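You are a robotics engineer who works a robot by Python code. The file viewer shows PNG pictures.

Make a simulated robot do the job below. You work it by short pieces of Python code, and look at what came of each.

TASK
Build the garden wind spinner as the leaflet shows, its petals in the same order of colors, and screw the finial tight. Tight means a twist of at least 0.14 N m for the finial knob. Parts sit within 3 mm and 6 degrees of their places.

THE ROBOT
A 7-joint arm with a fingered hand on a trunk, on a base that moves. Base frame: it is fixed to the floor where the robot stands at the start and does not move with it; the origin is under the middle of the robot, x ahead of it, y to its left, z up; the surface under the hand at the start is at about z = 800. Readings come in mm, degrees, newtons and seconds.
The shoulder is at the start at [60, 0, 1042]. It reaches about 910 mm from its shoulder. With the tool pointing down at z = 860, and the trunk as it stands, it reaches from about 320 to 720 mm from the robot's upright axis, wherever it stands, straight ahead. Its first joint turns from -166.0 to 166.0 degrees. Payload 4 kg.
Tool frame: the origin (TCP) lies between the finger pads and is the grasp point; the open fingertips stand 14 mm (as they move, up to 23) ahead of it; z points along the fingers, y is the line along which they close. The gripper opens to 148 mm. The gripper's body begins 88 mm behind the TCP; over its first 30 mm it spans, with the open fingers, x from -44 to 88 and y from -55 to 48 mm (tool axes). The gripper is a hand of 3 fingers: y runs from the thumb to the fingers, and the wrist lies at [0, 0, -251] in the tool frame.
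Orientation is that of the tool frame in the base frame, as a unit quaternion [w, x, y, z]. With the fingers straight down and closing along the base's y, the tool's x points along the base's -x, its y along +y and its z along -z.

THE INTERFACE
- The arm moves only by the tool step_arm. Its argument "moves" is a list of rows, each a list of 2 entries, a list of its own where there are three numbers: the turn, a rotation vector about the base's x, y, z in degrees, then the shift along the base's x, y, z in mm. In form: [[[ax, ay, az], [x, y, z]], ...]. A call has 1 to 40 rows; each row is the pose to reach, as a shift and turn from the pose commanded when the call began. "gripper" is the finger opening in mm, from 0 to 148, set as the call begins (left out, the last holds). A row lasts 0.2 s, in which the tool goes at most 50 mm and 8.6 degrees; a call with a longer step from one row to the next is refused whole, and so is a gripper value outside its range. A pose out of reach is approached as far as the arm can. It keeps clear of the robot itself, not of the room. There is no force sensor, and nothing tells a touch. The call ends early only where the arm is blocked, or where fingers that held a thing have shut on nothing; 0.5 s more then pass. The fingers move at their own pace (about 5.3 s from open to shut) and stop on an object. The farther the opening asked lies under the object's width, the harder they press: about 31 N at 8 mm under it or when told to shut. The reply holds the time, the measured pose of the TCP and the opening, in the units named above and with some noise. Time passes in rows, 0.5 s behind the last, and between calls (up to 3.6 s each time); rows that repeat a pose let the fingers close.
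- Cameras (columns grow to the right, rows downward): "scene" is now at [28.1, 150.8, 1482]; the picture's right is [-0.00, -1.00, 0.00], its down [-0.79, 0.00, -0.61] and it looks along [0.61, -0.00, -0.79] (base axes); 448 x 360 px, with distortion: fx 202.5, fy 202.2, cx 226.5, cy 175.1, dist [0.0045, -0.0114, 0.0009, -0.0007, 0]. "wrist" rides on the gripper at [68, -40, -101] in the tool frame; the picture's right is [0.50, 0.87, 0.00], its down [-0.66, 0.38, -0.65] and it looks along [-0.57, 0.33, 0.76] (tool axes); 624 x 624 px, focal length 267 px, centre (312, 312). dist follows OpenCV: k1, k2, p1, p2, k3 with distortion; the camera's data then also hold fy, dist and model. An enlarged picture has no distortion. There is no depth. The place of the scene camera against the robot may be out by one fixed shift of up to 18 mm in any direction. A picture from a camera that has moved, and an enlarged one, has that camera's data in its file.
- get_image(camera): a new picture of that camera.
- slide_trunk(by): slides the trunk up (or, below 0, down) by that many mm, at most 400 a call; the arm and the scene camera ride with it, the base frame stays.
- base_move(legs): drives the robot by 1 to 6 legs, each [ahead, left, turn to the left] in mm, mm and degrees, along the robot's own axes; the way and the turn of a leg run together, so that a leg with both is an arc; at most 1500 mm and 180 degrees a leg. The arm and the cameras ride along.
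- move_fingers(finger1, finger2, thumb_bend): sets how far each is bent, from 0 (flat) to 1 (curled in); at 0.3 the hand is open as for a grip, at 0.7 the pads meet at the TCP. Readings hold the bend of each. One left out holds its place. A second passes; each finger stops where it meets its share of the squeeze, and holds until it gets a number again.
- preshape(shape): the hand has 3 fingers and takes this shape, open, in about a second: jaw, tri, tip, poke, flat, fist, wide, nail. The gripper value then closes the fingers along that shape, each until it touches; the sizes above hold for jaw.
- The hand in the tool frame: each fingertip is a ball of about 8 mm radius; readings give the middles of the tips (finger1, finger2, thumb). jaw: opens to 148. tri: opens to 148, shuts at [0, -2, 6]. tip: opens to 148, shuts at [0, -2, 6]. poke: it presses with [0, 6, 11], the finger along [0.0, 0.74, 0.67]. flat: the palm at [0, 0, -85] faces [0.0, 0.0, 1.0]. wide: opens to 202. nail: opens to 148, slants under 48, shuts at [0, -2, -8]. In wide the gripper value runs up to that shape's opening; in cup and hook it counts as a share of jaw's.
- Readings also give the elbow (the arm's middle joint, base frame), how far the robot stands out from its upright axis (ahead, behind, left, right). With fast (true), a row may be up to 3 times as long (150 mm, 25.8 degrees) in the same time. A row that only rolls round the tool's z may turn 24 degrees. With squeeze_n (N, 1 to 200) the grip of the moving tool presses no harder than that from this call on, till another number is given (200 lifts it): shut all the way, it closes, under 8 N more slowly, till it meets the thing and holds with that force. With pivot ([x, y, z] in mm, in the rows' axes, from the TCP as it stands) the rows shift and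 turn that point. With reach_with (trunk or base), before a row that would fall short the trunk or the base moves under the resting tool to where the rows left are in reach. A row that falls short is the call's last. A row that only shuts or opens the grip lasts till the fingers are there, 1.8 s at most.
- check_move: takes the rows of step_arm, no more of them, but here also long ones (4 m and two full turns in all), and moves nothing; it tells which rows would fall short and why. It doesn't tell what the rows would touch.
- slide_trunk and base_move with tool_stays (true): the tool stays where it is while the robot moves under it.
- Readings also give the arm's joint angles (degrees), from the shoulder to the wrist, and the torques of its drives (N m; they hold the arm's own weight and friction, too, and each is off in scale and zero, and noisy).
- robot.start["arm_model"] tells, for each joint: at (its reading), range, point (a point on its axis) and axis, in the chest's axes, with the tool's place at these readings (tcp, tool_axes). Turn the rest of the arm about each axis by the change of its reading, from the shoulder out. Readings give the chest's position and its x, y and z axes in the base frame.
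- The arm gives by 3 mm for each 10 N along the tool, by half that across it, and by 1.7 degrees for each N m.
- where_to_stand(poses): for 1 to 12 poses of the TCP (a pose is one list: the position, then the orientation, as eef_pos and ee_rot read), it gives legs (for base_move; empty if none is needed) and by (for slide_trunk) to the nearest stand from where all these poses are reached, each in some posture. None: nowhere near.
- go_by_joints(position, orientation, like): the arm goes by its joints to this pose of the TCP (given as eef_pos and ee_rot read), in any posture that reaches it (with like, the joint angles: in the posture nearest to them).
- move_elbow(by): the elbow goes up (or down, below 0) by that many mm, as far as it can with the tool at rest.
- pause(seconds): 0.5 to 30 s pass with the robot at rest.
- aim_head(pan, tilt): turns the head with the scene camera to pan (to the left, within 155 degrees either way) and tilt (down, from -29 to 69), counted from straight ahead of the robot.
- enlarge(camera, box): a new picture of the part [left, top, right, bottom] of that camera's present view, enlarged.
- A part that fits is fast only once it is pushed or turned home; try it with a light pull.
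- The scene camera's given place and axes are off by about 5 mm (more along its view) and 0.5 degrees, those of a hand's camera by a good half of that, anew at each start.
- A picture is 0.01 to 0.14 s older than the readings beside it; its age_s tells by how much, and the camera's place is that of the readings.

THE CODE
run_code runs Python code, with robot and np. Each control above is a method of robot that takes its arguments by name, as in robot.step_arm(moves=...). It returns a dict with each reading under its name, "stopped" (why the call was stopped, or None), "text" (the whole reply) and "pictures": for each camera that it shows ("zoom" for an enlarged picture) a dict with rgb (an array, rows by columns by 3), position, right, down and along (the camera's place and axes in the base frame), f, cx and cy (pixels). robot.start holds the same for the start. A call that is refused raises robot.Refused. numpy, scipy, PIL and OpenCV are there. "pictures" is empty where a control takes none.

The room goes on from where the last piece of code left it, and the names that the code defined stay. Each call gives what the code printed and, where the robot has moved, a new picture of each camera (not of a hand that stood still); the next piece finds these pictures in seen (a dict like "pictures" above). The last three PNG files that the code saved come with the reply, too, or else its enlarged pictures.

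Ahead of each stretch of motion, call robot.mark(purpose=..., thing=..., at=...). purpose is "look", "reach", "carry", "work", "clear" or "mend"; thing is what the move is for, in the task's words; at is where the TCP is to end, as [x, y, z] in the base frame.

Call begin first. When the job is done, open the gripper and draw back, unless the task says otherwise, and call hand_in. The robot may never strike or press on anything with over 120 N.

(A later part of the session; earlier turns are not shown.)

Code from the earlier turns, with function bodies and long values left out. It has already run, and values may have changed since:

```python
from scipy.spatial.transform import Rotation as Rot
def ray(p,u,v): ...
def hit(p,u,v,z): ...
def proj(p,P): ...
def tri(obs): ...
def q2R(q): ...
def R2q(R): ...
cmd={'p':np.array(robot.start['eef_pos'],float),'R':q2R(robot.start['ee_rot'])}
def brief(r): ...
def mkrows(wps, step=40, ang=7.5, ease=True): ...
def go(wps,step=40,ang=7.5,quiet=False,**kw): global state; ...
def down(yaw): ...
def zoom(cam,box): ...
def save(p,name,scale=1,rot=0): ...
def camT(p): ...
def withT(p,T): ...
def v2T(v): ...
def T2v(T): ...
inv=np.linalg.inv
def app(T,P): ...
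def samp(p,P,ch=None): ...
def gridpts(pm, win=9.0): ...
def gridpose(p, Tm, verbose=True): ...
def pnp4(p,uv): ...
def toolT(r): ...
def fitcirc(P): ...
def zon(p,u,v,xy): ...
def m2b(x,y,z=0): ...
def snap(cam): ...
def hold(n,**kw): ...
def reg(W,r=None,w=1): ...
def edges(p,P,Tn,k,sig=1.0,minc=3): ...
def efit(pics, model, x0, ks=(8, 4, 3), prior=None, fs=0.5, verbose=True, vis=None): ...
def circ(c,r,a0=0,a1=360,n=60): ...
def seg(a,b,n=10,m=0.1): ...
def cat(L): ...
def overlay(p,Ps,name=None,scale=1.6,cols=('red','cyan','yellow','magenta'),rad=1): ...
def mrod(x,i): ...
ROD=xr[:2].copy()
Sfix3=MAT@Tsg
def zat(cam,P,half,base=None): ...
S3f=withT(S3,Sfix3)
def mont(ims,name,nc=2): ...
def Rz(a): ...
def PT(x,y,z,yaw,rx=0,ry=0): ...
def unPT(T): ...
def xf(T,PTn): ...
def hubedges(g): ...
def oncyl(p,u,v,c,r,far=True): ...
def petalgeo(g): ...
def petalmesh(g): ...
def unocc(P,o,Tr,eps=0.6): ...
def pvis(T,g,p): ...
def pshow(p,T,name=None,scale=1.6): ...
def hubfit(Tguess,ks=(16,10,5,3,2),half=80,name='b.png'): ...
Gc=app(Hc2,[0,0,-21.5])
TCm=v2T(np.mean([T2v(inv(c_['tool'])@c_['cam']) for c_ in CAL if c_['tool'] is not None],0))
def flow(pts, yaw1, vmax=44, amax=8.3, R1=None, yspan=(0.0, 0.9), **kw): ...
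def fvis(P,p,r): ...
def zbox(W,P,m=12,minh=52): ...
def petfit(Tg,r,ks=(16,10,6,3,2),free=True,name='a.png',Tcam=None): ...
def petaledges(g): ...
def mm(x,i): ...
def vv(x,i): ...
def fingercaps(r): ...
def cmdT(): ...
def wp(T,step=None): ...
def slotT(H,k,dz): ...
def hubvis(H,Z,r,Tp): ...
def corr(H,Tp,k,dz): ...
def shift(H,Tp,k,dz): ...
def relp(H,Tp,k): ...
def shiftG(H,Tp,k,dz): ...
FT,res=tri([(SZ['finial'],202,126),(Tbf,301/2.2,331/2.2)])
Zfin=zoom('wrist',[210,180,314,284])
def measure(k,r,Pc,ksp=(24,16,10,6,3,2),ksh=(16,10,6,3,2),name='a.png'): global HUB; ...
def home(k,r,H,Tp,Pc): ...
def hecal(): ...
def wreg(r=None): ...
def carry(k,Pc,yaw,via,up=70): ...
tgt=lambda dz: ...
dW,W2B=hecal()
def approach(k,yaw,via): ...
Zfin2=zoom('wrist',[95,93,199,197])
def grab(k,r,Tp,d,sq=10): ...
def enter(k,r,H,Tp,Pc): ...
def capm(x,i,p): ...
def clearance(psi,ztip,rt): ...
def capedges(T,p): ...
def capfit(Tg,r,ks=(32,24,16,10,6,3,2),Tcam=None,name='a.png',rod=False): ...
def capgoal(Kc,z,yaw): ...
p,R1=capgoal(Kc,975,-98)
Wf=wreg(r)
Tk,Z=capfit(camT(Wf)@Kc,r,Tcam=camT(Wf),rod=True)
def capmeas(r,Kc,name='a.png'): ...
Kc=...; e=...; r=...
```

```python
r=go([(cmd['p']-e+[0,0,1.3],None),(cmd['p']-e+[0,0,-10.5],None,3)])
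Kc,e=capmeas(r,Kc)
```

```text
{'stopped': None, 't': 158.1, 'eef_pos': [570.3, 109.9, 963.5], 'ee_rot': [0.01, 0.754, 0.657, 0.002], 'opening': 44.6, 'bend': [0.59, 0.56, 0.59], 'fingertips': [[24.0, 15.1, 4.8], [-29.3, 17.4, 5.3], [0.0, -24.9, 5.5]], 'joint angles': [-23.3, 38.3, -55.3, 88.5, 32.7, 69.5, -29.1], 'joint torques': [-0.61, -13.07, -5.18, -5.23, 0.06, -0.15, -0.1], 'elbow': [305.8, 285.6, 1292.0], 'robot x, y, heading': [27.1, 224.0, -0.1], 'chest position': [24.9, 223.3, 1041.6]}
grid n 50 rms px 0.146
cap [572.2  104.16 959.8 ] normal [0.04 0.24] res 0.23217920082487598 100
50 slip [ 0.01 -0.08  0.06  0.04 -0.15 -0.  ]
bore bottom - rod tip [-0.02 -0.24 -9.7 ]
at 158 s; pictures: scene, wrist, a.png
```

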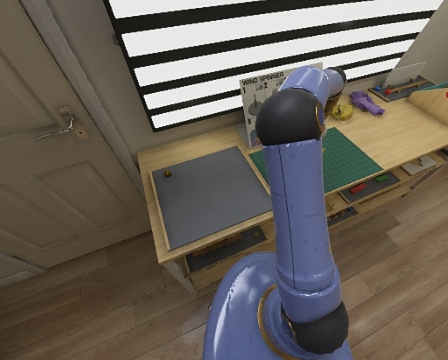

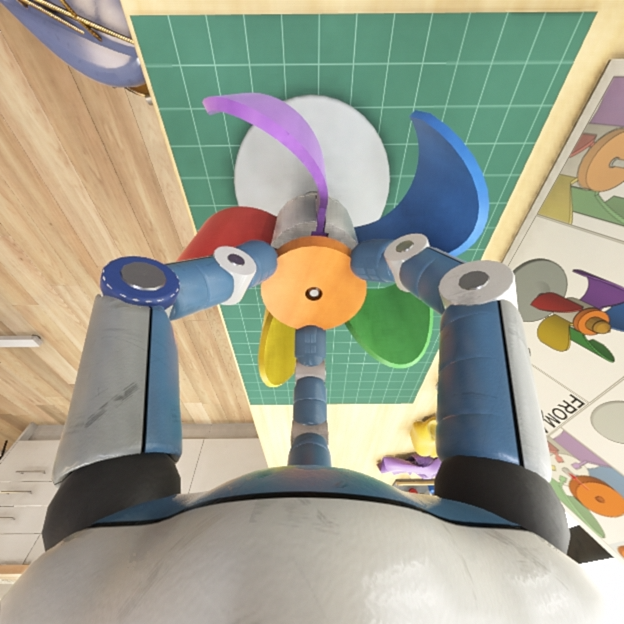

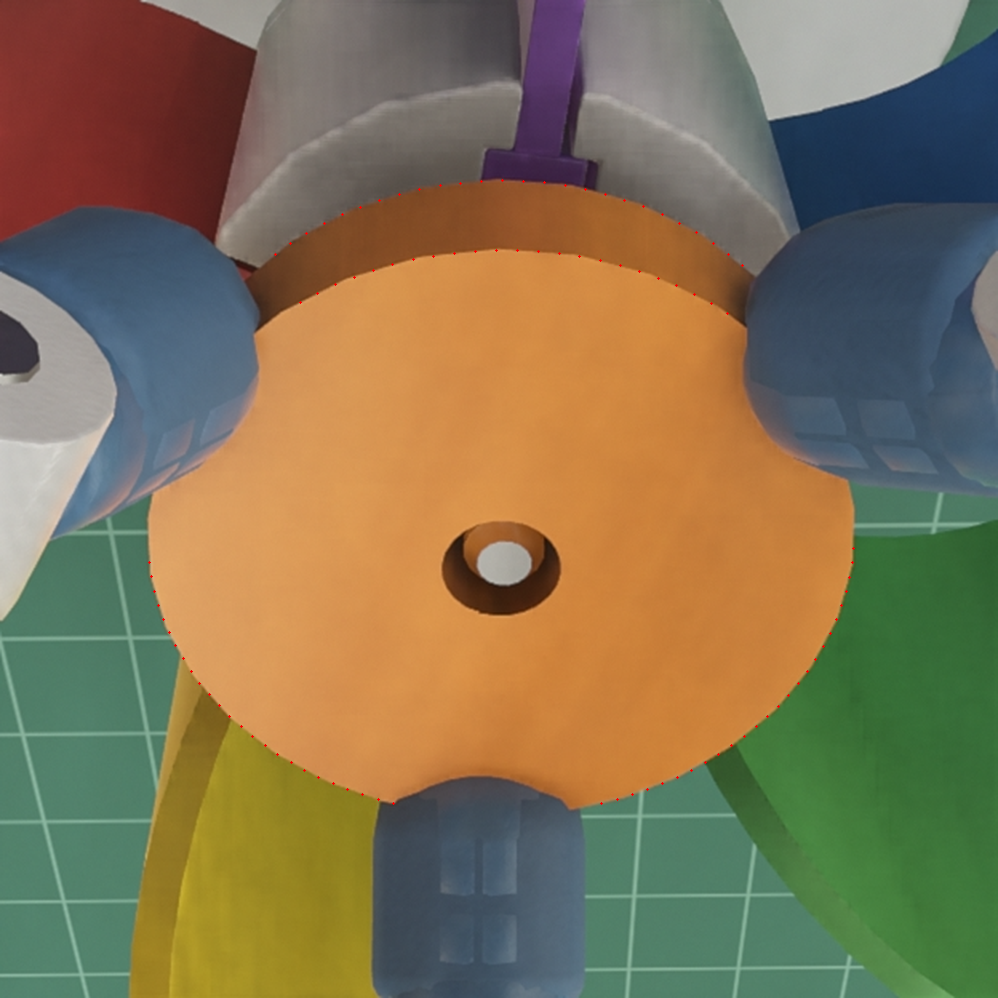

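```python
r=go([(cmd['p']-e+[0,0,-19],None,2.4)],quiet=True)
Kc,e=capmeas(r,Kc,'b.png')
if e[2]<-16.5:
    robot.mark(purpose='clear',thing='cap',at=(cmd['p']+[0,0,60]).tolist())
    r=go([(cmd['p'],None)],gripper=58)
    Wf=wreg(r);Tk,Z=capfit(PT(*ROD,945.8,0),r,Tcam=camT(Wf),rod=True)
```

```text
grid n 44 rms px 0.148
cap [573.12 104.58 950.17] normal [0.43 0.09] res 0.20324749896230165 101
44 slip [-0.11  0.16  0.21  0.38 -0.01 -0.  ]
bore bottom - rod tip [  0.83   0.21 -19.33]
{'stopped': None, 't': 160.7, 'eef_pos': [571.6, 108.7, 954.5], 'ee_rot': [0.01, 0.754, 0.657, 0.002], 'opening': 56.3, 'bend': [0.54, 0.54, 0.55], 'fingertips': [[31.3, 18.7, 5.9], [-31.3, 18.4, 6.6], [0.5, -36.8, 6.3]], 'joint angles': [-23.0, 38.9, -54.7, 89.1, 33.2, 68.3, -29.4], 'joint torques': [-0.29, -13.06, -5.16, -5.38, 0.04, -0.08, -0.12], 'elbow': [305.6, 285.3, 1286.8], 'robot x, y, heading': [27.1, 224.0, -0.1], 'chest position': [24.9, 223.3, 1041.7]}
grid n 47 rms px 0.147
cap [572.48 104.25 945.95] normal [-0.22 -0.04] res 0.2358826021214979 152
at 161 s; pictures: scene, wrist, b.png, a.png
```

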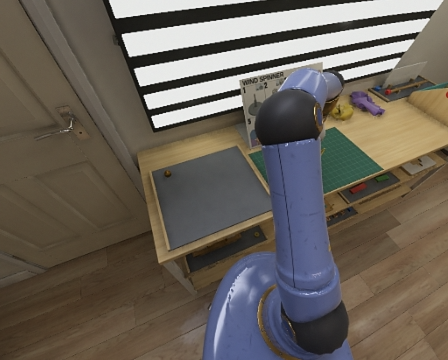

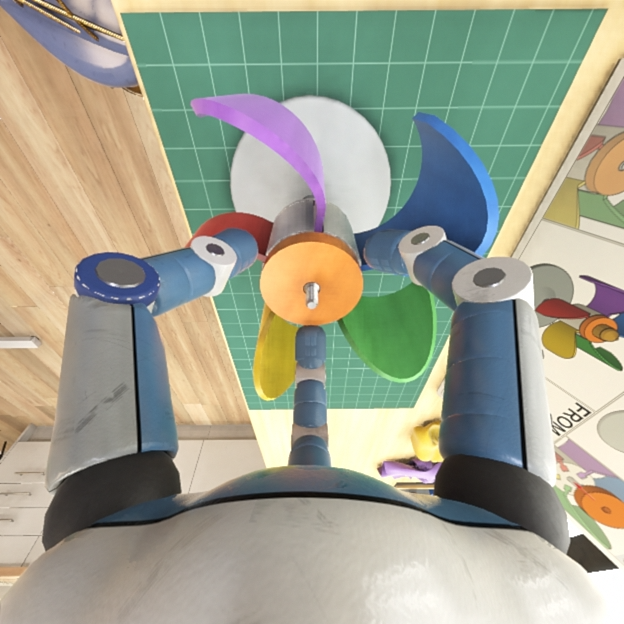

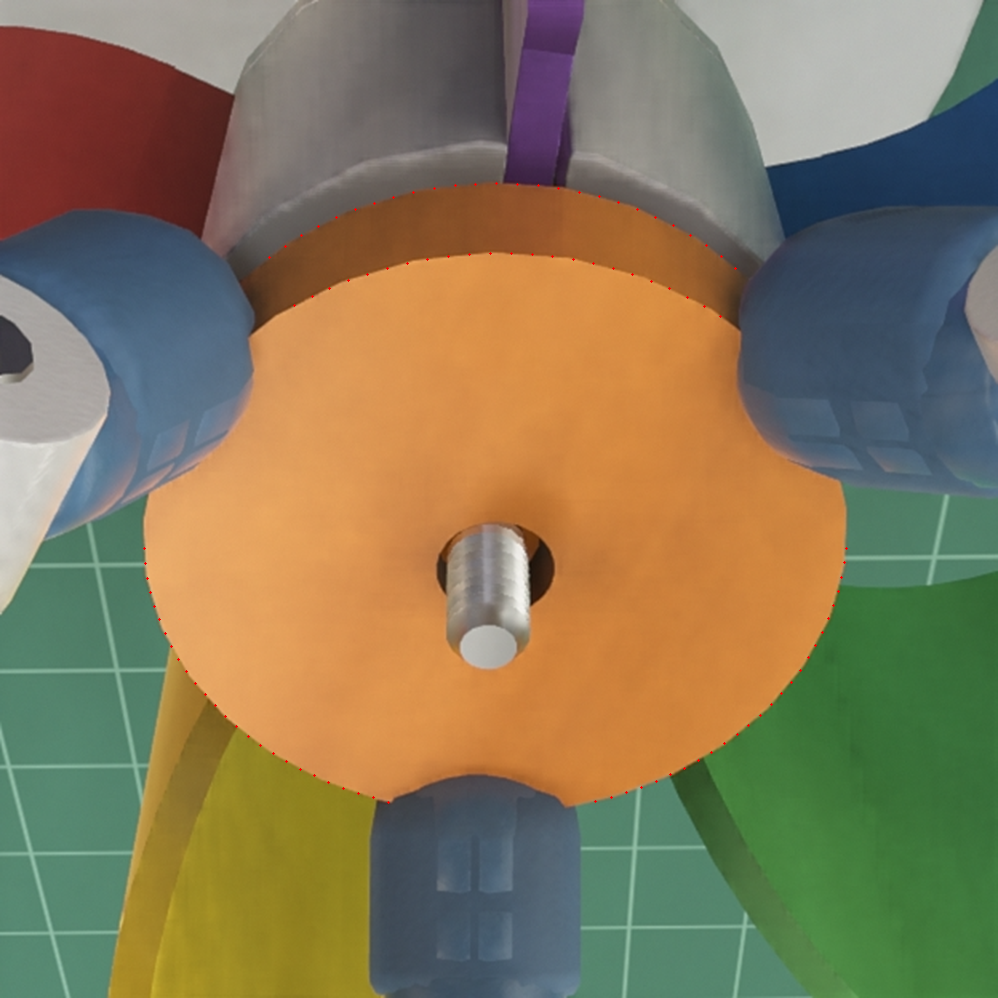

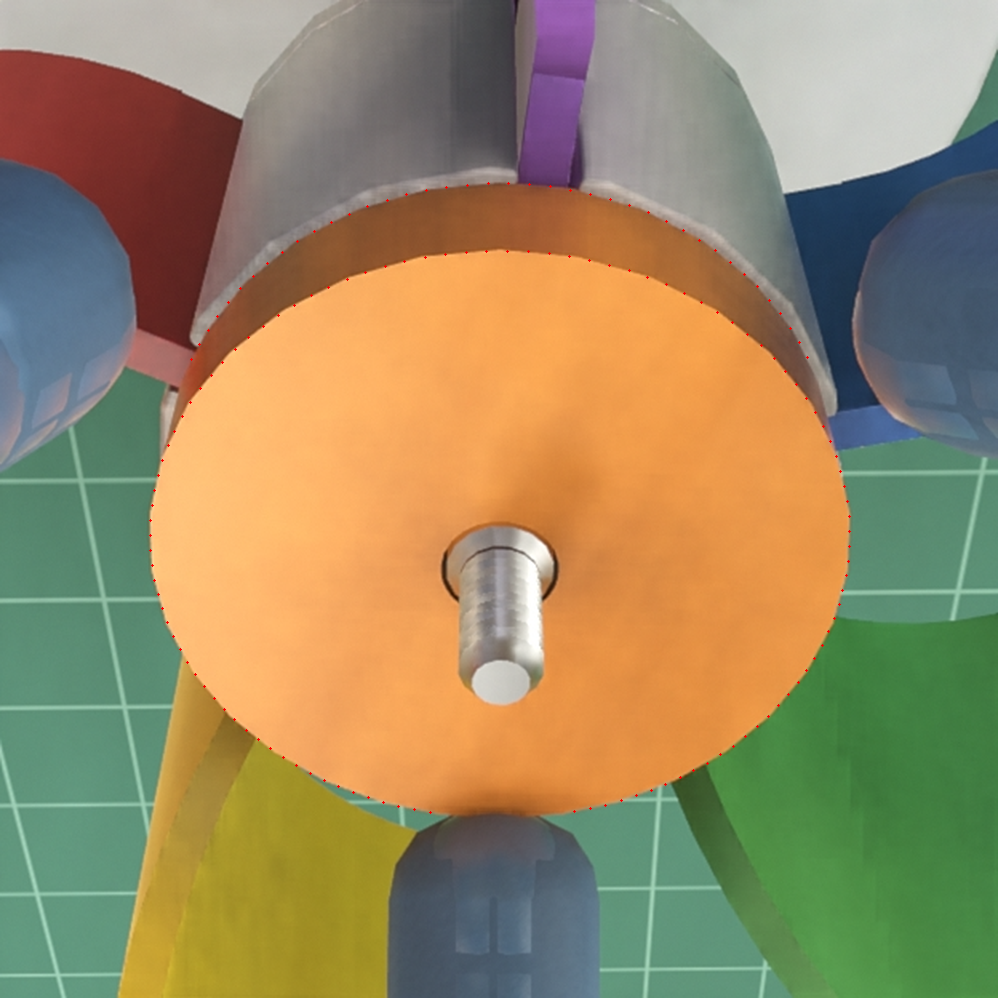

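```python
F1=withT(Zfin,inv(W2B)@camT(Zfin)@dW);F2=withT(Zfin2,inv(W2B)@camT(Zfin2)@dW)
F3=withT(zat('scene',[580,622,822],16,S3f),Sfix3)
mont([overlay(F1,[np.array([FT])],None,1.2),overlay(F2,[np.array([FT])],None,1.2)],'a.png');overlay(F3,[np.array([FT])],'b.png',2)
```

```text
at 161 s; pictures: a.png, b.png
```

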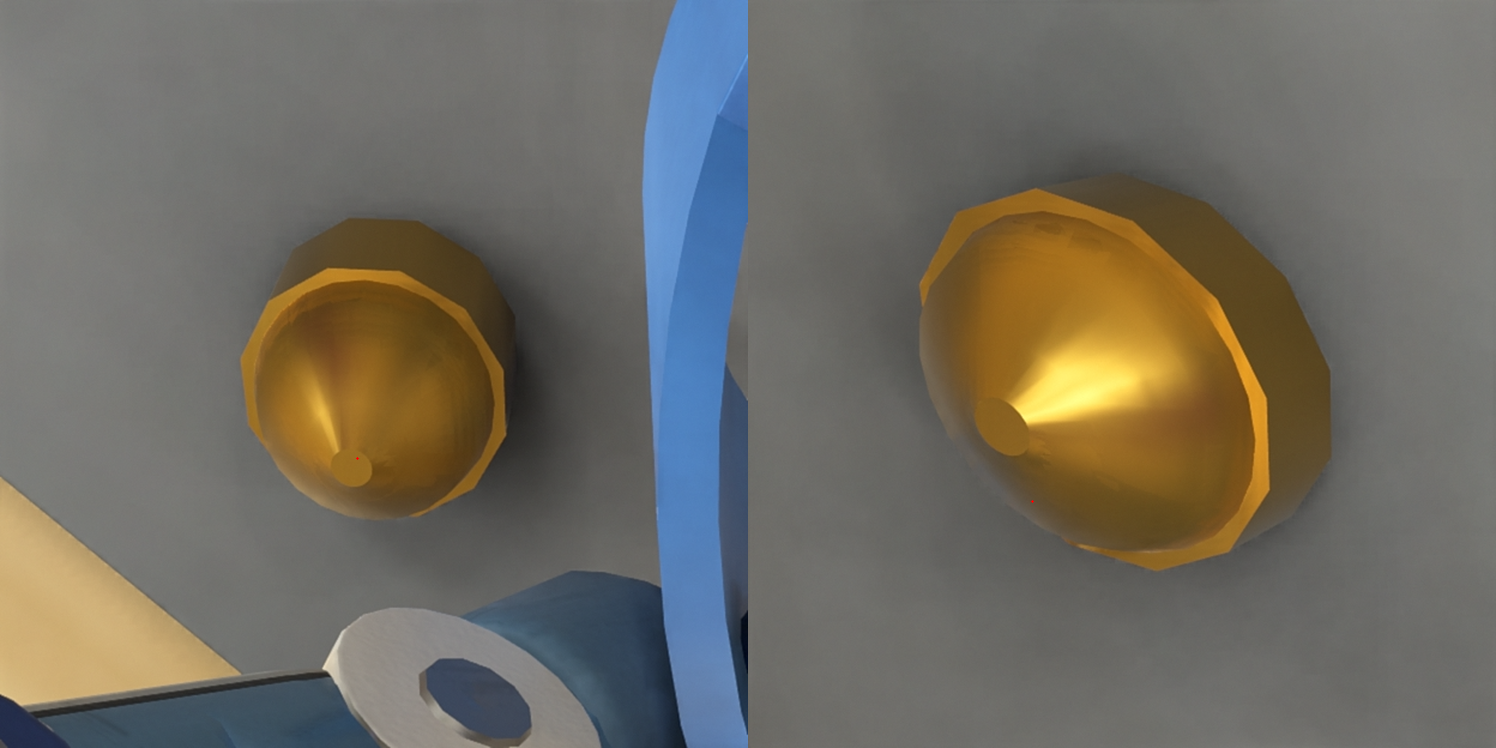

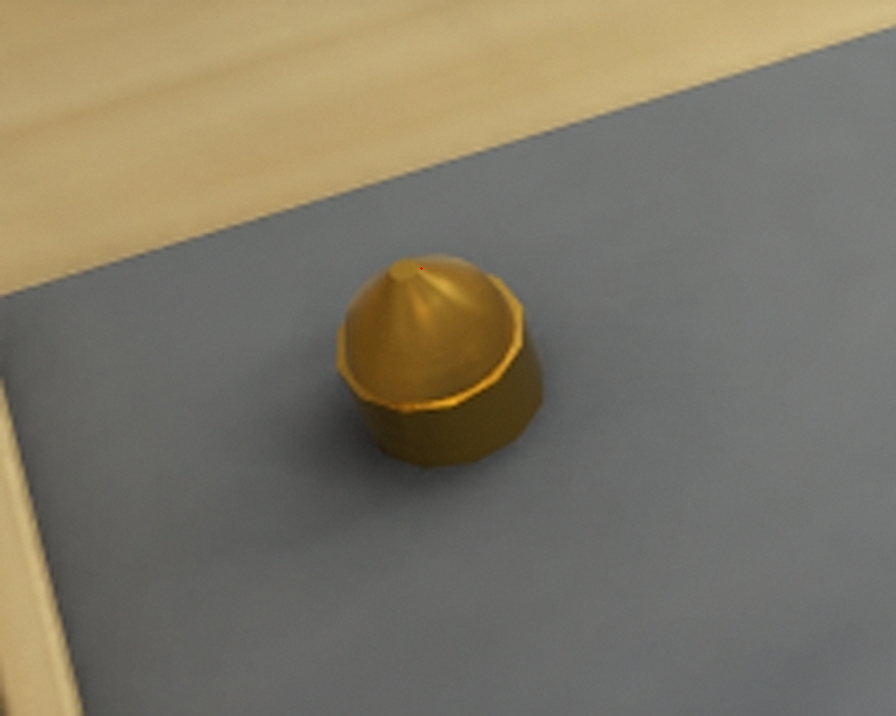

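```python
print(fitcirc([hit(F1,u/1.2,v/1.2,808) for u,v in [(296,250),(350,218),(417,221),(477,255),(515,316)]]))
print(fitcirc([hit(F2,(u-748)/1.2,v/1.2,808) for u,v in [(1120,173),(1206,202),(1285,277),(1329,367),(1331,456)]]))
c1,r1,_=fitcirc([hit(F1,u/1.2,v/1.2,808) for u,v in [(296,250),(350,218),(417,221),(477,255),(515,316)]])
c2,r2,_=fitcirc([hit(F2,(u-748)/1.2,v/1.2,808) for u,v in [(1120,173),(1206,202),(1285,277),(1329,367),(1331,456)]])
v1=hit(F1,350/1.2,218/1.2,808);a1=np.degrees(np.arctan2(*(v1[:2]-c1)[::-1]));print(a1%30,zon(F1,329/1.2,268/1.2,v1[:2]),zon(F1,351.5/1.2,467.5/1.2,c1))
def finedges(g,o):
    R,h,ht,rt=g;az=np.arctan2(o[1],o[0]);L=[]
    for j in range(12):
        a0,a1_=np.radians([30*j,30*j+30]);da=abs((np.radians(30*j+15)-az+np.pi)%(2*np.pi)-np.pi)
        A_=[R*np.cos(a0),R*np.sin(a0)];B_=[R*np.cos(a1_),R*np.sin(a1_)]
        if da<np.radians(112): L.append(seg([*A_,h],[*B_,h],8,.12))
        if da<np.radians(68): L.append(seg([*A_,0],[*B_,0],8,.12))
    L.append(circ([0,0,ht],rt,0,340,18));return cat(L)
h0=zon(F1,329/1.2,268/1.2,v1[:2])[2]-808;ht0=zon(F1,351.5/1.2,467.5/1.2,c1)[2]-808
oo=[app(inv(PT(*c_,808,a1%30)),p_['position']) for c_,p_ in ((c1,F1),(c2,F2))]
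fm=lambda x,i:xf(PT(x[3*i],x[3*i+1],808,x[3*i+2]),finedges(x[6:],oo[i]))
x=efit([F1,F2],fm,[*c1,a1%30,*c2,a1%30,r1,h0,ht0,2],ks=(12,8,5,3,2));FG=x[6:].copy();FIN=x[:3].copy()
mont([overlay(F1,[fm(x,0)[0]],None,1.2),overlay(F2,[fm(x,1)[0]],None,1.2)],'a.png')
for zt in (955,957,959,961): print(zt,[round(float(min(clearance(ps,zt,rt) for ps in range(0,24,2))),1) for rt in (19,23,27)])
```

```text
(array([583.31, 624.73]), np.float64(13.740116042895187), array([-0.03,  0.06, -0.05, -0.  ,  0.01]))
(array([582.92, 626.75]), np.float64(14.031197276553915), array([-0.01,  0.03, -0.03,  0.02, -0.  ]))
24.297424998898222 [581.92 611.01 821.76] [583.39 624.65 838.18]
n [113, 113] med res 0.17 x [583.54 624.96  23.78 582.89 626.71  23.87  14.09  13.96  30.13   2.01]
955 [10.1, 7.9, 5.7]
957 [11.5, 9.3, 7.1]
959 [12.9, 10.7, 8.5]
961 [14.3, 12.1, 9.9]
at 161 s; pictures: a.png
```

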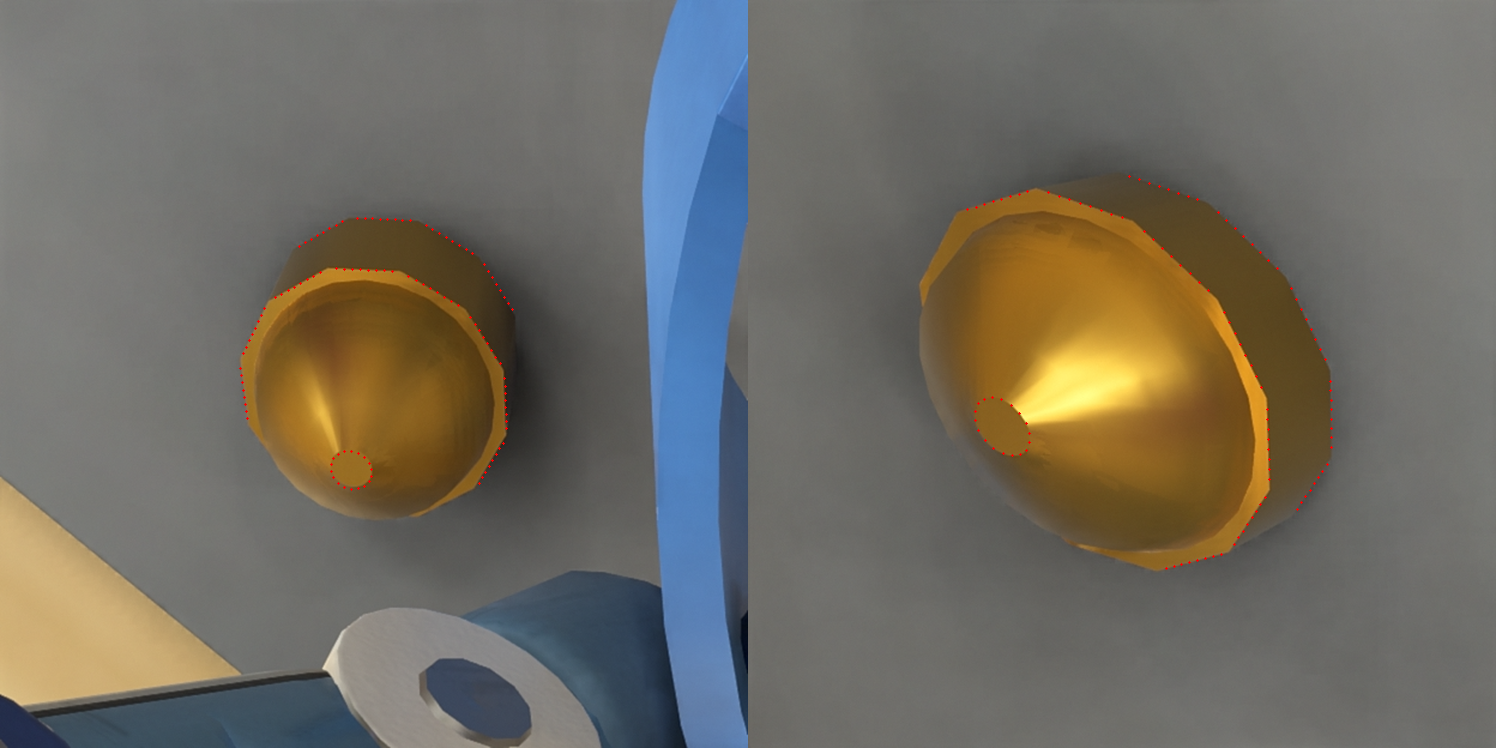

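```python
FB=app(W2B,[583.3,625.5,808]);print(FB)
robot.mark(purpose='reach',thing='finial',at=[float(FB[0]),float(FB[1]),826])
r=flow([cmd['p']+[0,0,45],cmd['p']+[0,0,85],[575,330,1030],FB+[-3,-20,150],FB+[0,0,58]],38.8,yspan=(0.17,0.95),gripper=50)
def finfit(Tg,r,ks=(32,24,16,10,6,3,2),Tcam=None,name='a.png',search=True):
    W=snap('wrist')
    if Tcam is not None: W=withT(W,Tcam)
    Z=withT(zbox(W,app(Tg,finedges(FG,app(inv(Tg),W['position']))[0]),m=18),camT(W));best=None
    for a0 in ((0,10,-10) if search else (0,)):
        T0=Tg@PT(0,0,0,a0);E=finedges(FG,app(inv(T0),W['position']))
        v=lambda x,i:fvis(app(T0@v2T(x),E[0]),Z,r)
        x=efit([Z],lambda x,i:xf(T0@v2T(x),E),np.zeros(6),ks=ks,vis=v,verbose=False,prior=lambda x:x[3:5]*0.1)
        sc=(abs(efit.last.fun)<0.8).sum()
        if best is None or sc>best[0]+3: best=(sc,T0@v2T(x),app(T0@v2T(x),E[0])[v(x,0)],np.median(abs(efit.last.fun)))
    T=best[1];print('finial',T[:3,3],'yaw',round(unPT(T)[3],1),'normal',np.degrees(T[:2,2]),'inl',best[0],len(best[2]),'res',round(best[3],2))
    if name: overlay(Z,[best[2]],name)
    return T,Z
Tc=camT(snap('wrist'))
Tf,Z=finfit(Tc@inv(dW)@inv(Tc)@PT(*FB,23.8),r)
d=app(Tf,[0,0,10.7])-app(camT(Z),Gc);print('to go',d)
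```

```text
[583.99 627.39 809.04]
{'stopped': None, 't': 165.6, 'eef_pos': [583.7, 627.3, 868.1], 'ee_rot': [-0.002, -0.335, 0.942, 0.0], 'opening': 50.5, 'bend': [0.57, 0.57, 0.56], 'fingertips': [[27.5, 15.3, 5.6], [-28.0, 16.2, 6.0], [0.3, -32.9, 5.6]], 'joint angles': [-45.5, 65.3, -21.5, 38.9, 20.1, 78.4, -96.8], 'joint torques': [-0.33, -20.26, -2.9, -5.72, 0.1, -0.16, -0.14], 'elbow': [317.2, 446.0, 1150.4], 'robot x, y, heading': [27.1, 224.0, -0.1], 'chest position': [24.7, 223.5, 1041.4]}
finial [583.32 624.41 807.61] yaw 23.8 normal [ 0.06 -0.11] inl 113 114 res 0.09
to go [  0.38  -0.33 -43.19]
at 166 s; pictures: scene, wrist, a.png
```

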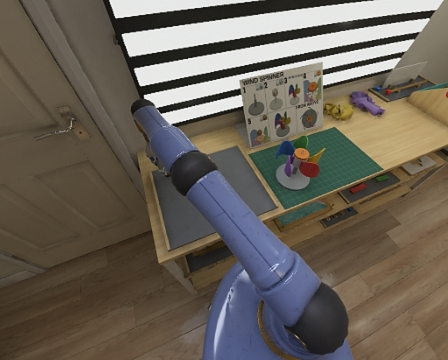

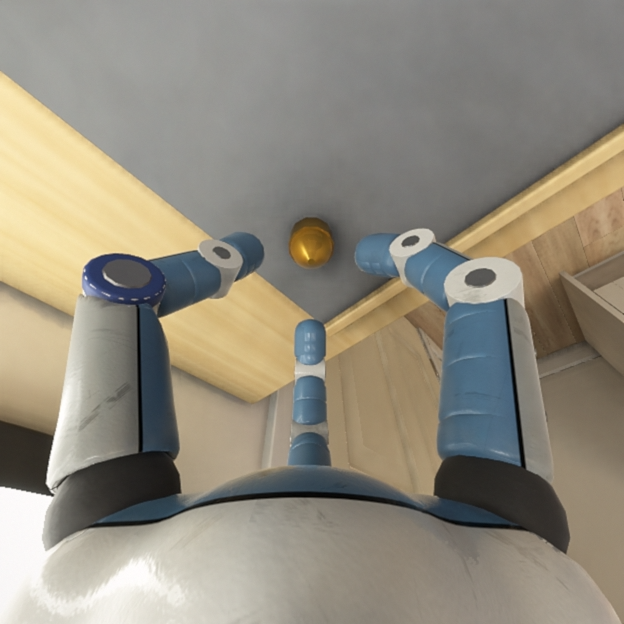

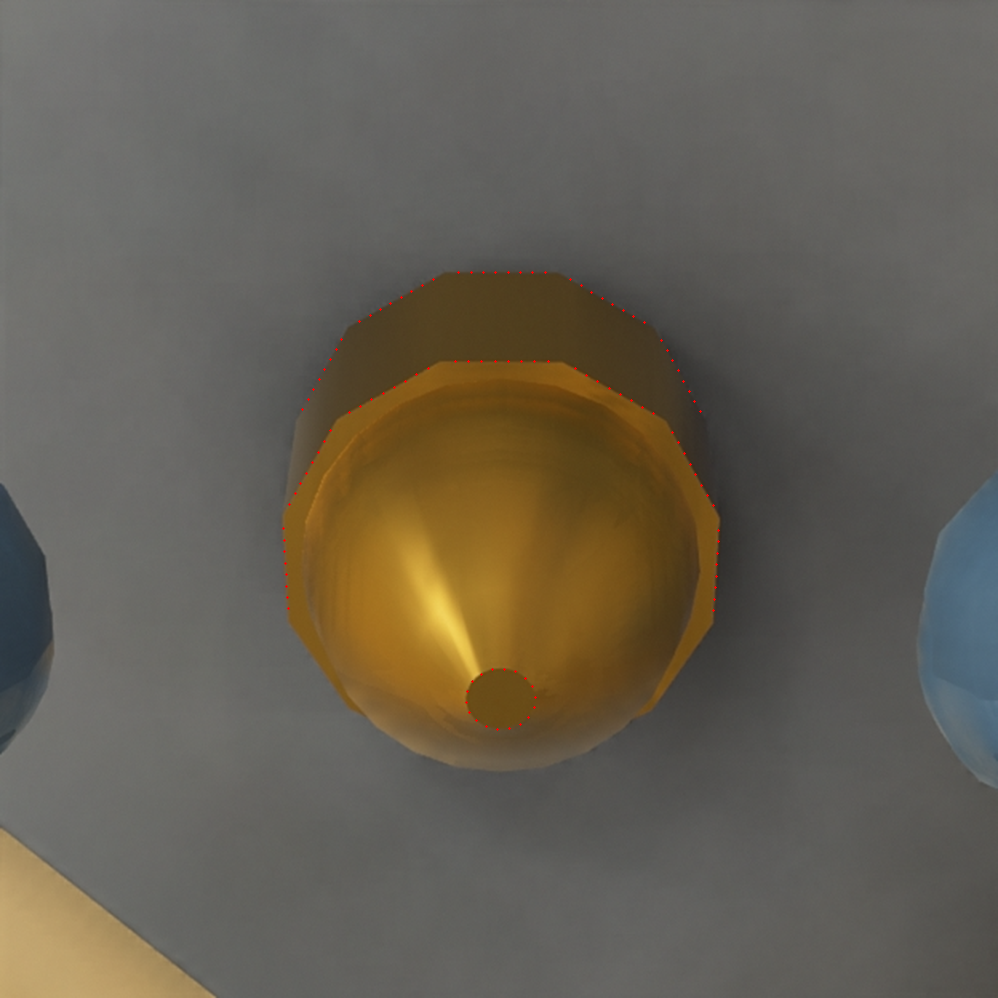

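```python
r=go([(cmd['p']+d+[0,0,7],None,18),(cmd['p']+d,None,4)],gripper=42,quiet=True)
Tf,Z=finfit(Tf,r,name=None);d=app(Tf,[0,0,10.5])-app(camT(Z),Gc);print('to go',d)
assert np.linalg.norm(d)<4
r=go([(cmd['p']+d,None)]*7,gripper=0,squeeze_n=15)
Tf,Z=finfit(Tf,r,name=None);Fc=inv(camT(Z))@Tf
robot.mark(purpose='carry',thing='finial',at=[574,107,975])
r=go([(cmd['p']+[0,0,8],None,4),(cmd['p']+[-3,-3,35],None,14)])
Tf,Z=finfit(camT(snap('wrist'))@Fc,r);print('slip',T2v(inv(Fc)@inv(camT(Z))@Tf));Fc=inv(camT(Z))@Tf;print(app(inv(Fc),Gc),(TCm@dW@Fc)[:3,2:])
```

```text
finial [583.47 625.23 808.33] yaw 23.9 normal [ 0.01 -0.12] inl 110 114 res 0.11
to go [-1.05  0.47 -0.27]
{'stopped': None, 't': 168.3, 'eef_pos': [583.6, 627.5, 822.7], 'ee_rot': [-0.001, -0.333, 0.943, 0.002], 'opening': 24.4, 'bend': [0.64, 0.64, 0.64], 'fingertips': [[17.2, 8.4, 4.0], [-17.0, 8.9, 4.8], [0.5, -17.6, 4.7]], 'joint angles': [-45.6, 67.7, -20.5, 41.9, 20.0, 73.0, -97.3], 'joint torques': [-0.28, -20.81, -2.77, -6.18, 0.08, -0.09, -0.16], 'elbow': [321.7, 446.3, 1138.6], 'robot x, y, heading': [27.1, 224.0, -0.1], 'chest position': [25.0, 223.4, 1041.4]}
finial [583.93 624.53 808.65] yaw 25.1 normal [-0.01  0.05] inl 63 63 res 0.24
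{'stopped': None, 't': 169.6, 'eef_pos': [580.2, 624.7, 860.9], 'ee_rot': [-0.002, -0.333, 0.943, 0.002], 'opening': 23.7, 'bend': [0.64, 0.64, 0.64], 'fingertips': [[17.2, 8.4, 4.0], [-15.9, 9.6, 5.0], [-0.2, -17.7, 4.4]], 'joint angles': [-45.9, 63.7, -20.5, 43.2, 19.1, 75.4, -97.1], 'joint torques': [0.36, -20.43, -2.8, -6.42, -0.01, -0.08, -0.09], 'elbow': [315.3, 446.0, 1156.7], 'robot x, y, heading': [27.1, 224.0, -0.1], 'chest position': [25.0, 223.5, 1041.4]}
finial [578.59 622.06 844.49] yaw 25.8 normal [-0.37  0.26] inl 58 64 res 0.16
slip [-0.19  0.35 -0.16 -0.38 -0.17  0.69]
[ 0.56 -0.04 10.34] [[ 0.   -1.24]
 [ 0.02  1.69]
 [-1.   15.75]]
at 170 s; pictures: scene, wrist, a.png
```

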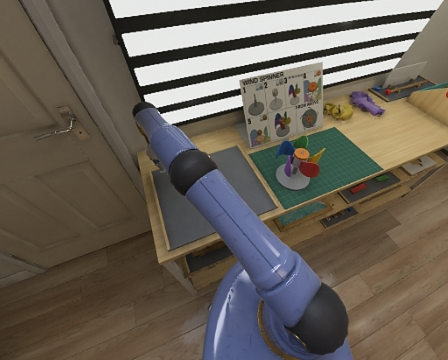

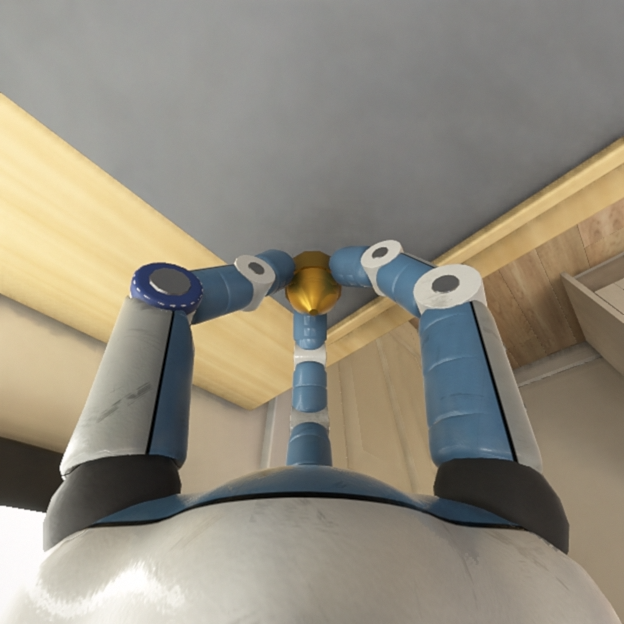

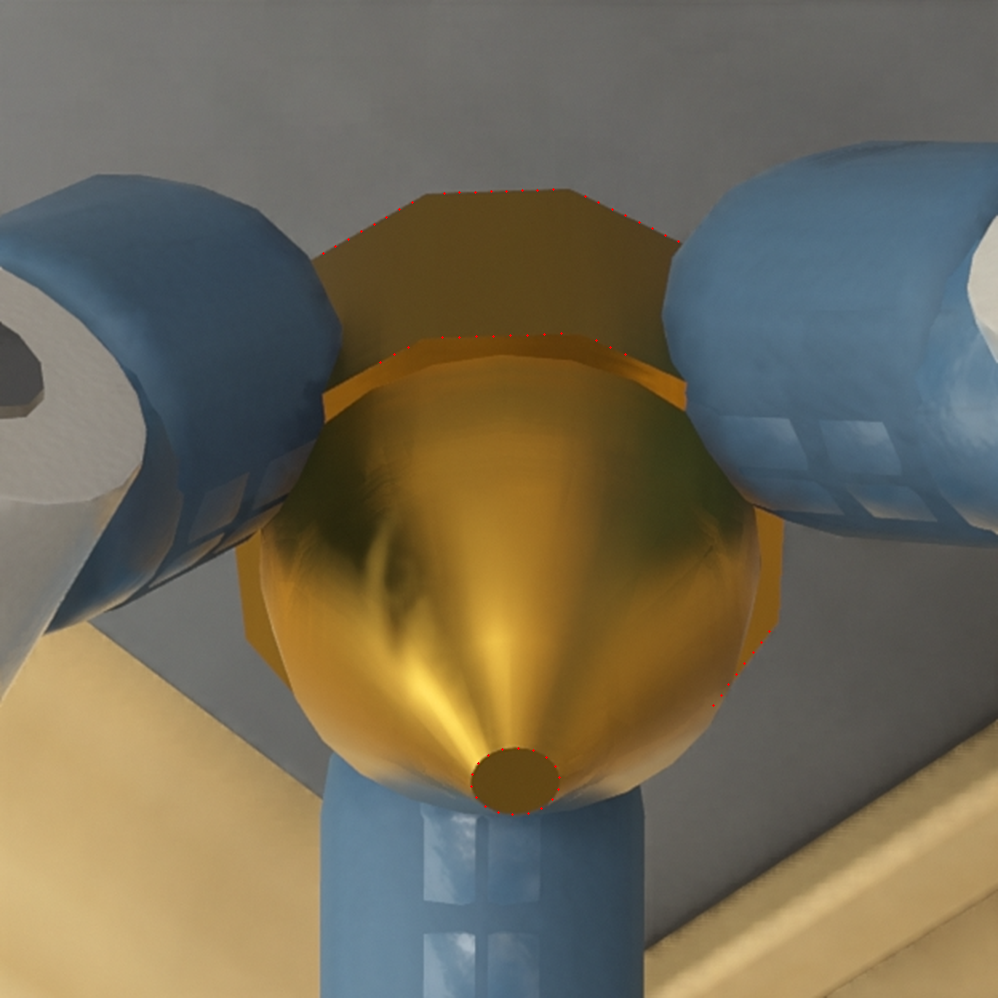

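```python
_fc=fingercaps
def fingercaps(r):
    C=_fc(r);return [(a_,b_,rad-(2.8 if i%5==0 else 0)) for i,(a_,b_,rad) in enumerate(C)]
dW,W2B=hecal()
Ft=TCm@dW@Fc;R1=down(44);p=app(W2B,[*ROD,965])-R1.apply(Ft[:3,3]);print(p)
r=flow([cmd['p']+[-15,-40,110],[560,330,1025],p+[0,15,45],p+[0,0,14],p],44,vmax=42)
def finmeas(r,Fc,name='a.png',search=False):
    Wf=wreg(r);Tf,Z=finfit(camT(Wf)@Fc,r,Tcam=camT(Wf),name=name,search=search);Fn=inv(camT(Z))@Tf
    e=Tf[:3,3]-[*ROD,945.9];Tt=W2B@camT(Wf)@inv(TCm@dW)
    print('>> base - seat',e,'slip',T2v(inv(Fc)@Fn),'tool-cmd',Tt[:3,3]-cmd['p'],'grid',wreg.n);finmeas.T=Tf;finmeas.W=Wf
    return Fn,e
Fc,e=finmeas(r,Fc);print(r['text'].split('joints allow')[1][:60] if 'joints allow' in r['text'] else '')
```

```text
[ 0.71  3.69  1.58  0.2   0.01 -0.29 -0.23  2.74  1.18 -0.    0.    0.22] 0.37995574646189595
[575.15 104.12 981.75]
{'stopped': None, 't': 173.5, 'eef_pos': [573.9, 103.4, 981.9], 'ee_rot': [-0.001, -0.376, 0.927, 0.0], 'opening': 23.8, 'bend': [0.64, 0.65, 0.64], 'fingertips': [[17.2, 8.4, 4.0], [-15.5, 9.6, 5.2], [-0.2, -17.7, 4.4]], 'joint angles': [-7.0, 31.0, -31.0, 84.3, 16.4, 69.4, -160.0], 'joint torques': [-0.49, -14.04, -3.47, -6.06, 0.01, -0.19, -0.11], 'elbow': [285.8, 230.2, 1311.3], 'robot x, y, heading': [27.1, 224.0, -0.1], 'chest position': [24.9, 223.2, 1041.5]}
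grid n 41 rms px 0.108
finial [570.44 102.02 965.1 ] yaw 32.1 normal [-0.67  0.13] inl 65 78 res 0.18
>> base - seat [-1.77 -2.34 19.2 ] slip [-0.13 -0.09  0.25  0.31 -0.36  1.09] tool-cmd [-1.66 -2.21 -0.15] grid 41
 a turn about the tool's z of: [360.0, -20.0]
trunk travel l
at 173 s; pictures: scene, wrist, a.png
```

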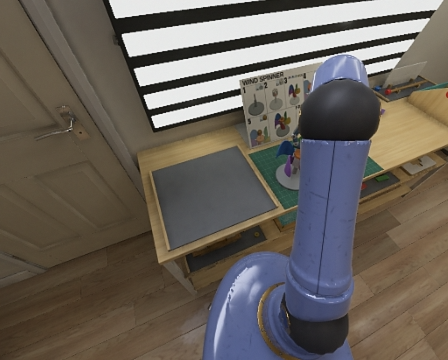

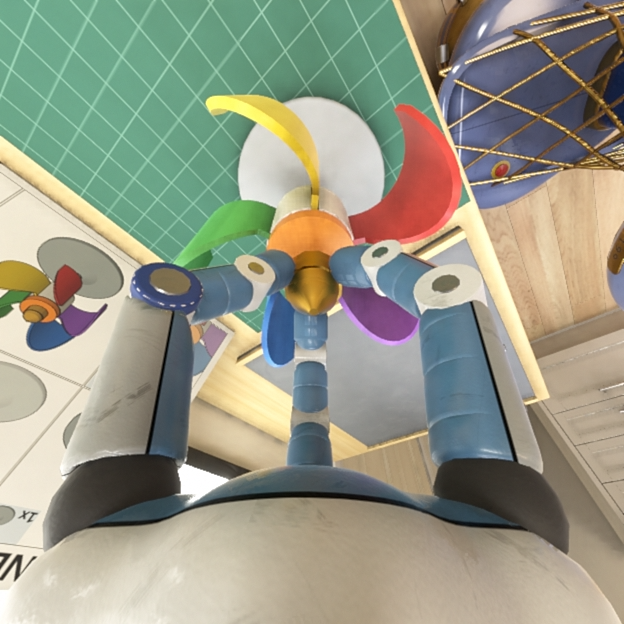

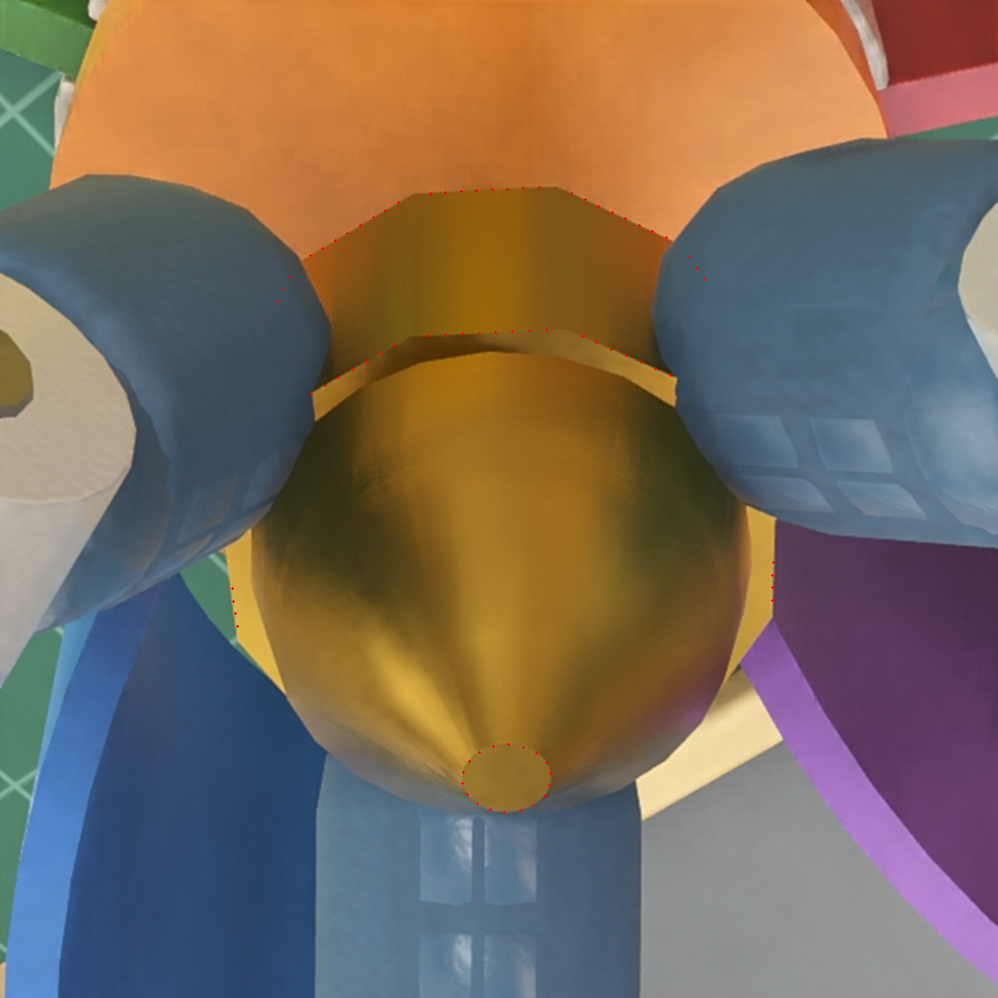

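```python
r=go([(cmd['p']-e*[0.7,0.7,1]+[0,0,17],None),(cmd['p']-e*[0.7,0.7,1]+[0,0,14.8],None)],quiet=True)
Fc,e=finmeas(r,Fc,None)
if np.linalg.norm(e[:2])<1.5:
    r=go([(cmd['p']-e+[0,0,14],None),(cmd['p']-e+[0,0,10],None,1.5)])
    Fc,e=finmeas(r,Fc)
```

```text
grid n 39 rms px 0.111
finial [572.49 103.3  961.12] yaw 32.0 normal [-0.75  0.13] inl 66 78 res 0.14
>> base - seat [ 0.28 -1.06 15.22] slip [ 0.01  0.    0.01  0.02 -0.05 -0.07] tool-cmd [-0.87 -2.55  0.26] grid 39
{'stopped': None, 't': 175.3, 'eef_pos': [575.3, 105.8, 971.5], 'ee_rot': [-0.001, -0.376, 0.927, 0.0], 'opening': 23.8, 'bend': [0.64, 0.65, 0.64], 'fingertips': [[17.2, 8.4, 4.0], [-15.5, 9.6, 5.2], [-0.2, -17.7, 4.4]], 'joint angles': [-7.1, 31.9, -30.5, 84.7, 16.7, 68.2, -159.7], 'joint torques': [-0.8, -14.21, -2.54, -7.03, 0.44, -0.66, -0.13], 'elbow': [292.9, 233.8, 1311.6], 'robot x, y, heading': [27.1, 224.0, -0.2], 'chest position': [24.7, 223.2, 1041.5]}
grid n 35 rms px 0.11
finial [572.97 105.23 955.25] yaw 32.3 normal [0.2  0.38] inl 69 78 res 0.13
>> base - seat [0.75 0.87 9.35] slip [-0.35  0.17  0.11  0.35  0.82  0.32] tool-cmd [ 0.28 -1.61 -0.49] grid 35
at 175 s; pictures: scene, wrist, a.png
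```

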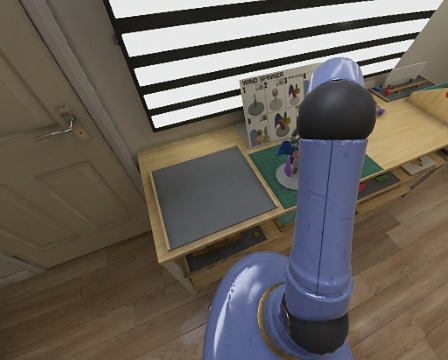

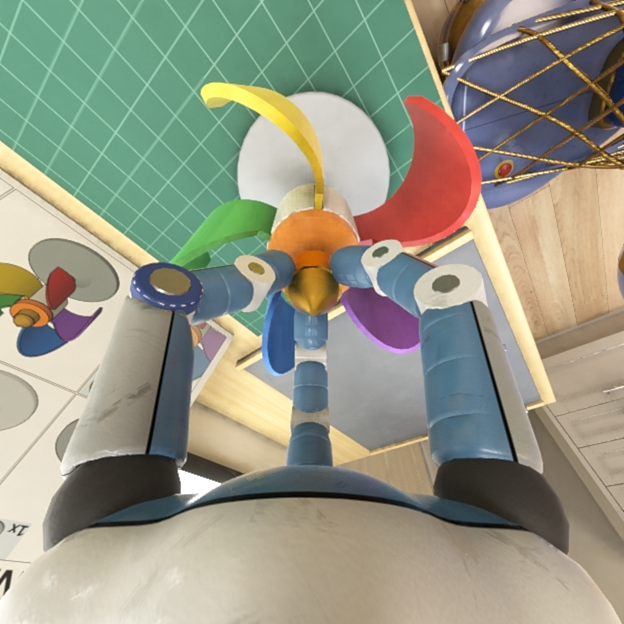

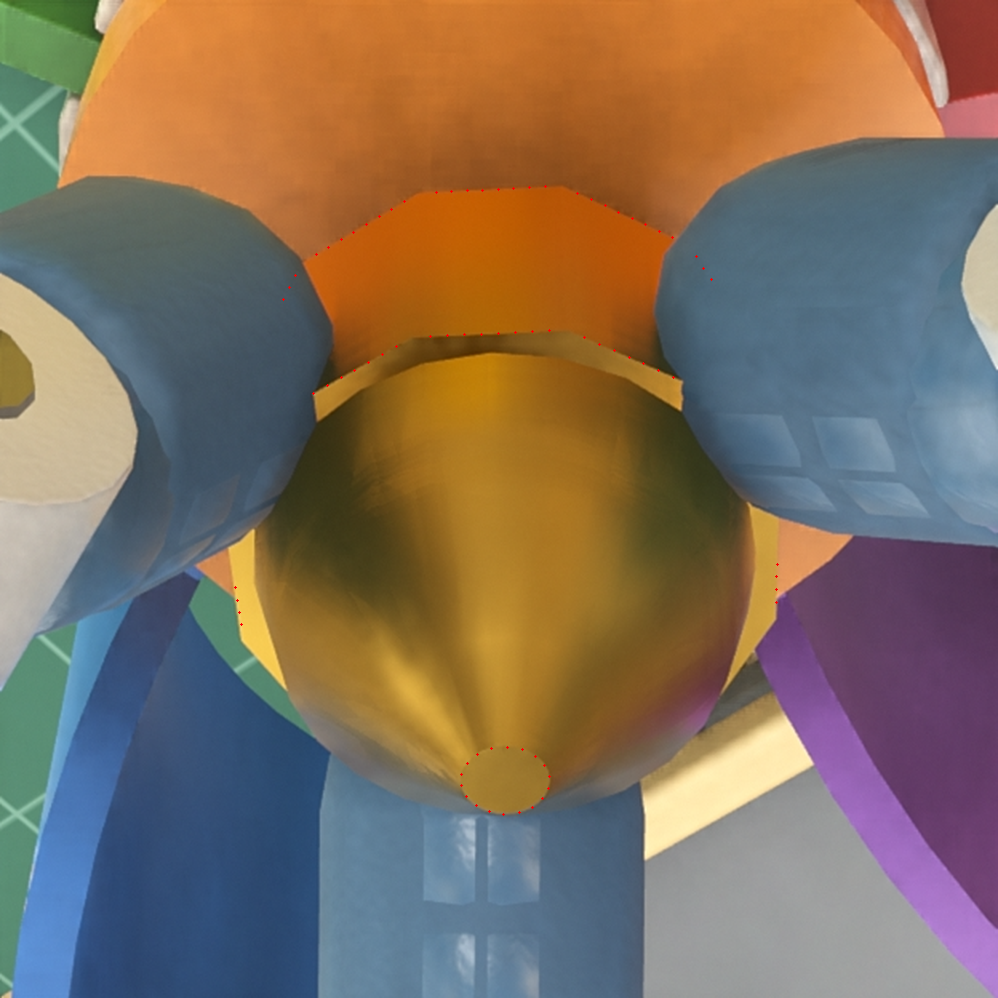

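```python
r=go([(cmd['p']+[-0.9,-0.9,-1],None),(cmd['p']+[-0.9,-0.9,-3.2],None,1.1)])
Fc,e=finmeas(r,Fc)
```

```text
{'stopped': None, 't': 176.1, 'eef_pos': [575.1, 104.4, 969.9], 'ee_rot': [-0.001, -0.376, 0.927, 0.0], 'opening': 23.8, 'bend': [0.64, 0.65, 0.64], 'fingertips': [[17.2, 8.4, 4.0], [-15.8, 8.6, 5.2], [-0.2, -17.7, 4.4]], 'joint angles': [-7.0, 31.6, -30.5, 85.4, 16.7, 67.6, -160.0], 'joint torques': [-0.17, -14.14, -3.05, -6.09, 0.09, -0.2, -0.17], 'elbow': [289.9, 231.4, 1312.2], 'robot x, y, heading': [27.2, 224.0, -0.1], 'chest position': [25.0, 223.2, 1041.5]}
grid n 37 rms px 0.108
finial [572.79 107.61 944.62] yaw 32.0 normal [2.05 8.39] inl 38 80 res 0.58
>> base - seat [ 0.58  3.26 -1.28] slip [ 2.9   2.1  -8.58 -5.8   5.92 -0.41] tool-cmd [-0.32 -1.61  0.67] grid 37
at 176 s; pictures: scene, wrist, a.png
```

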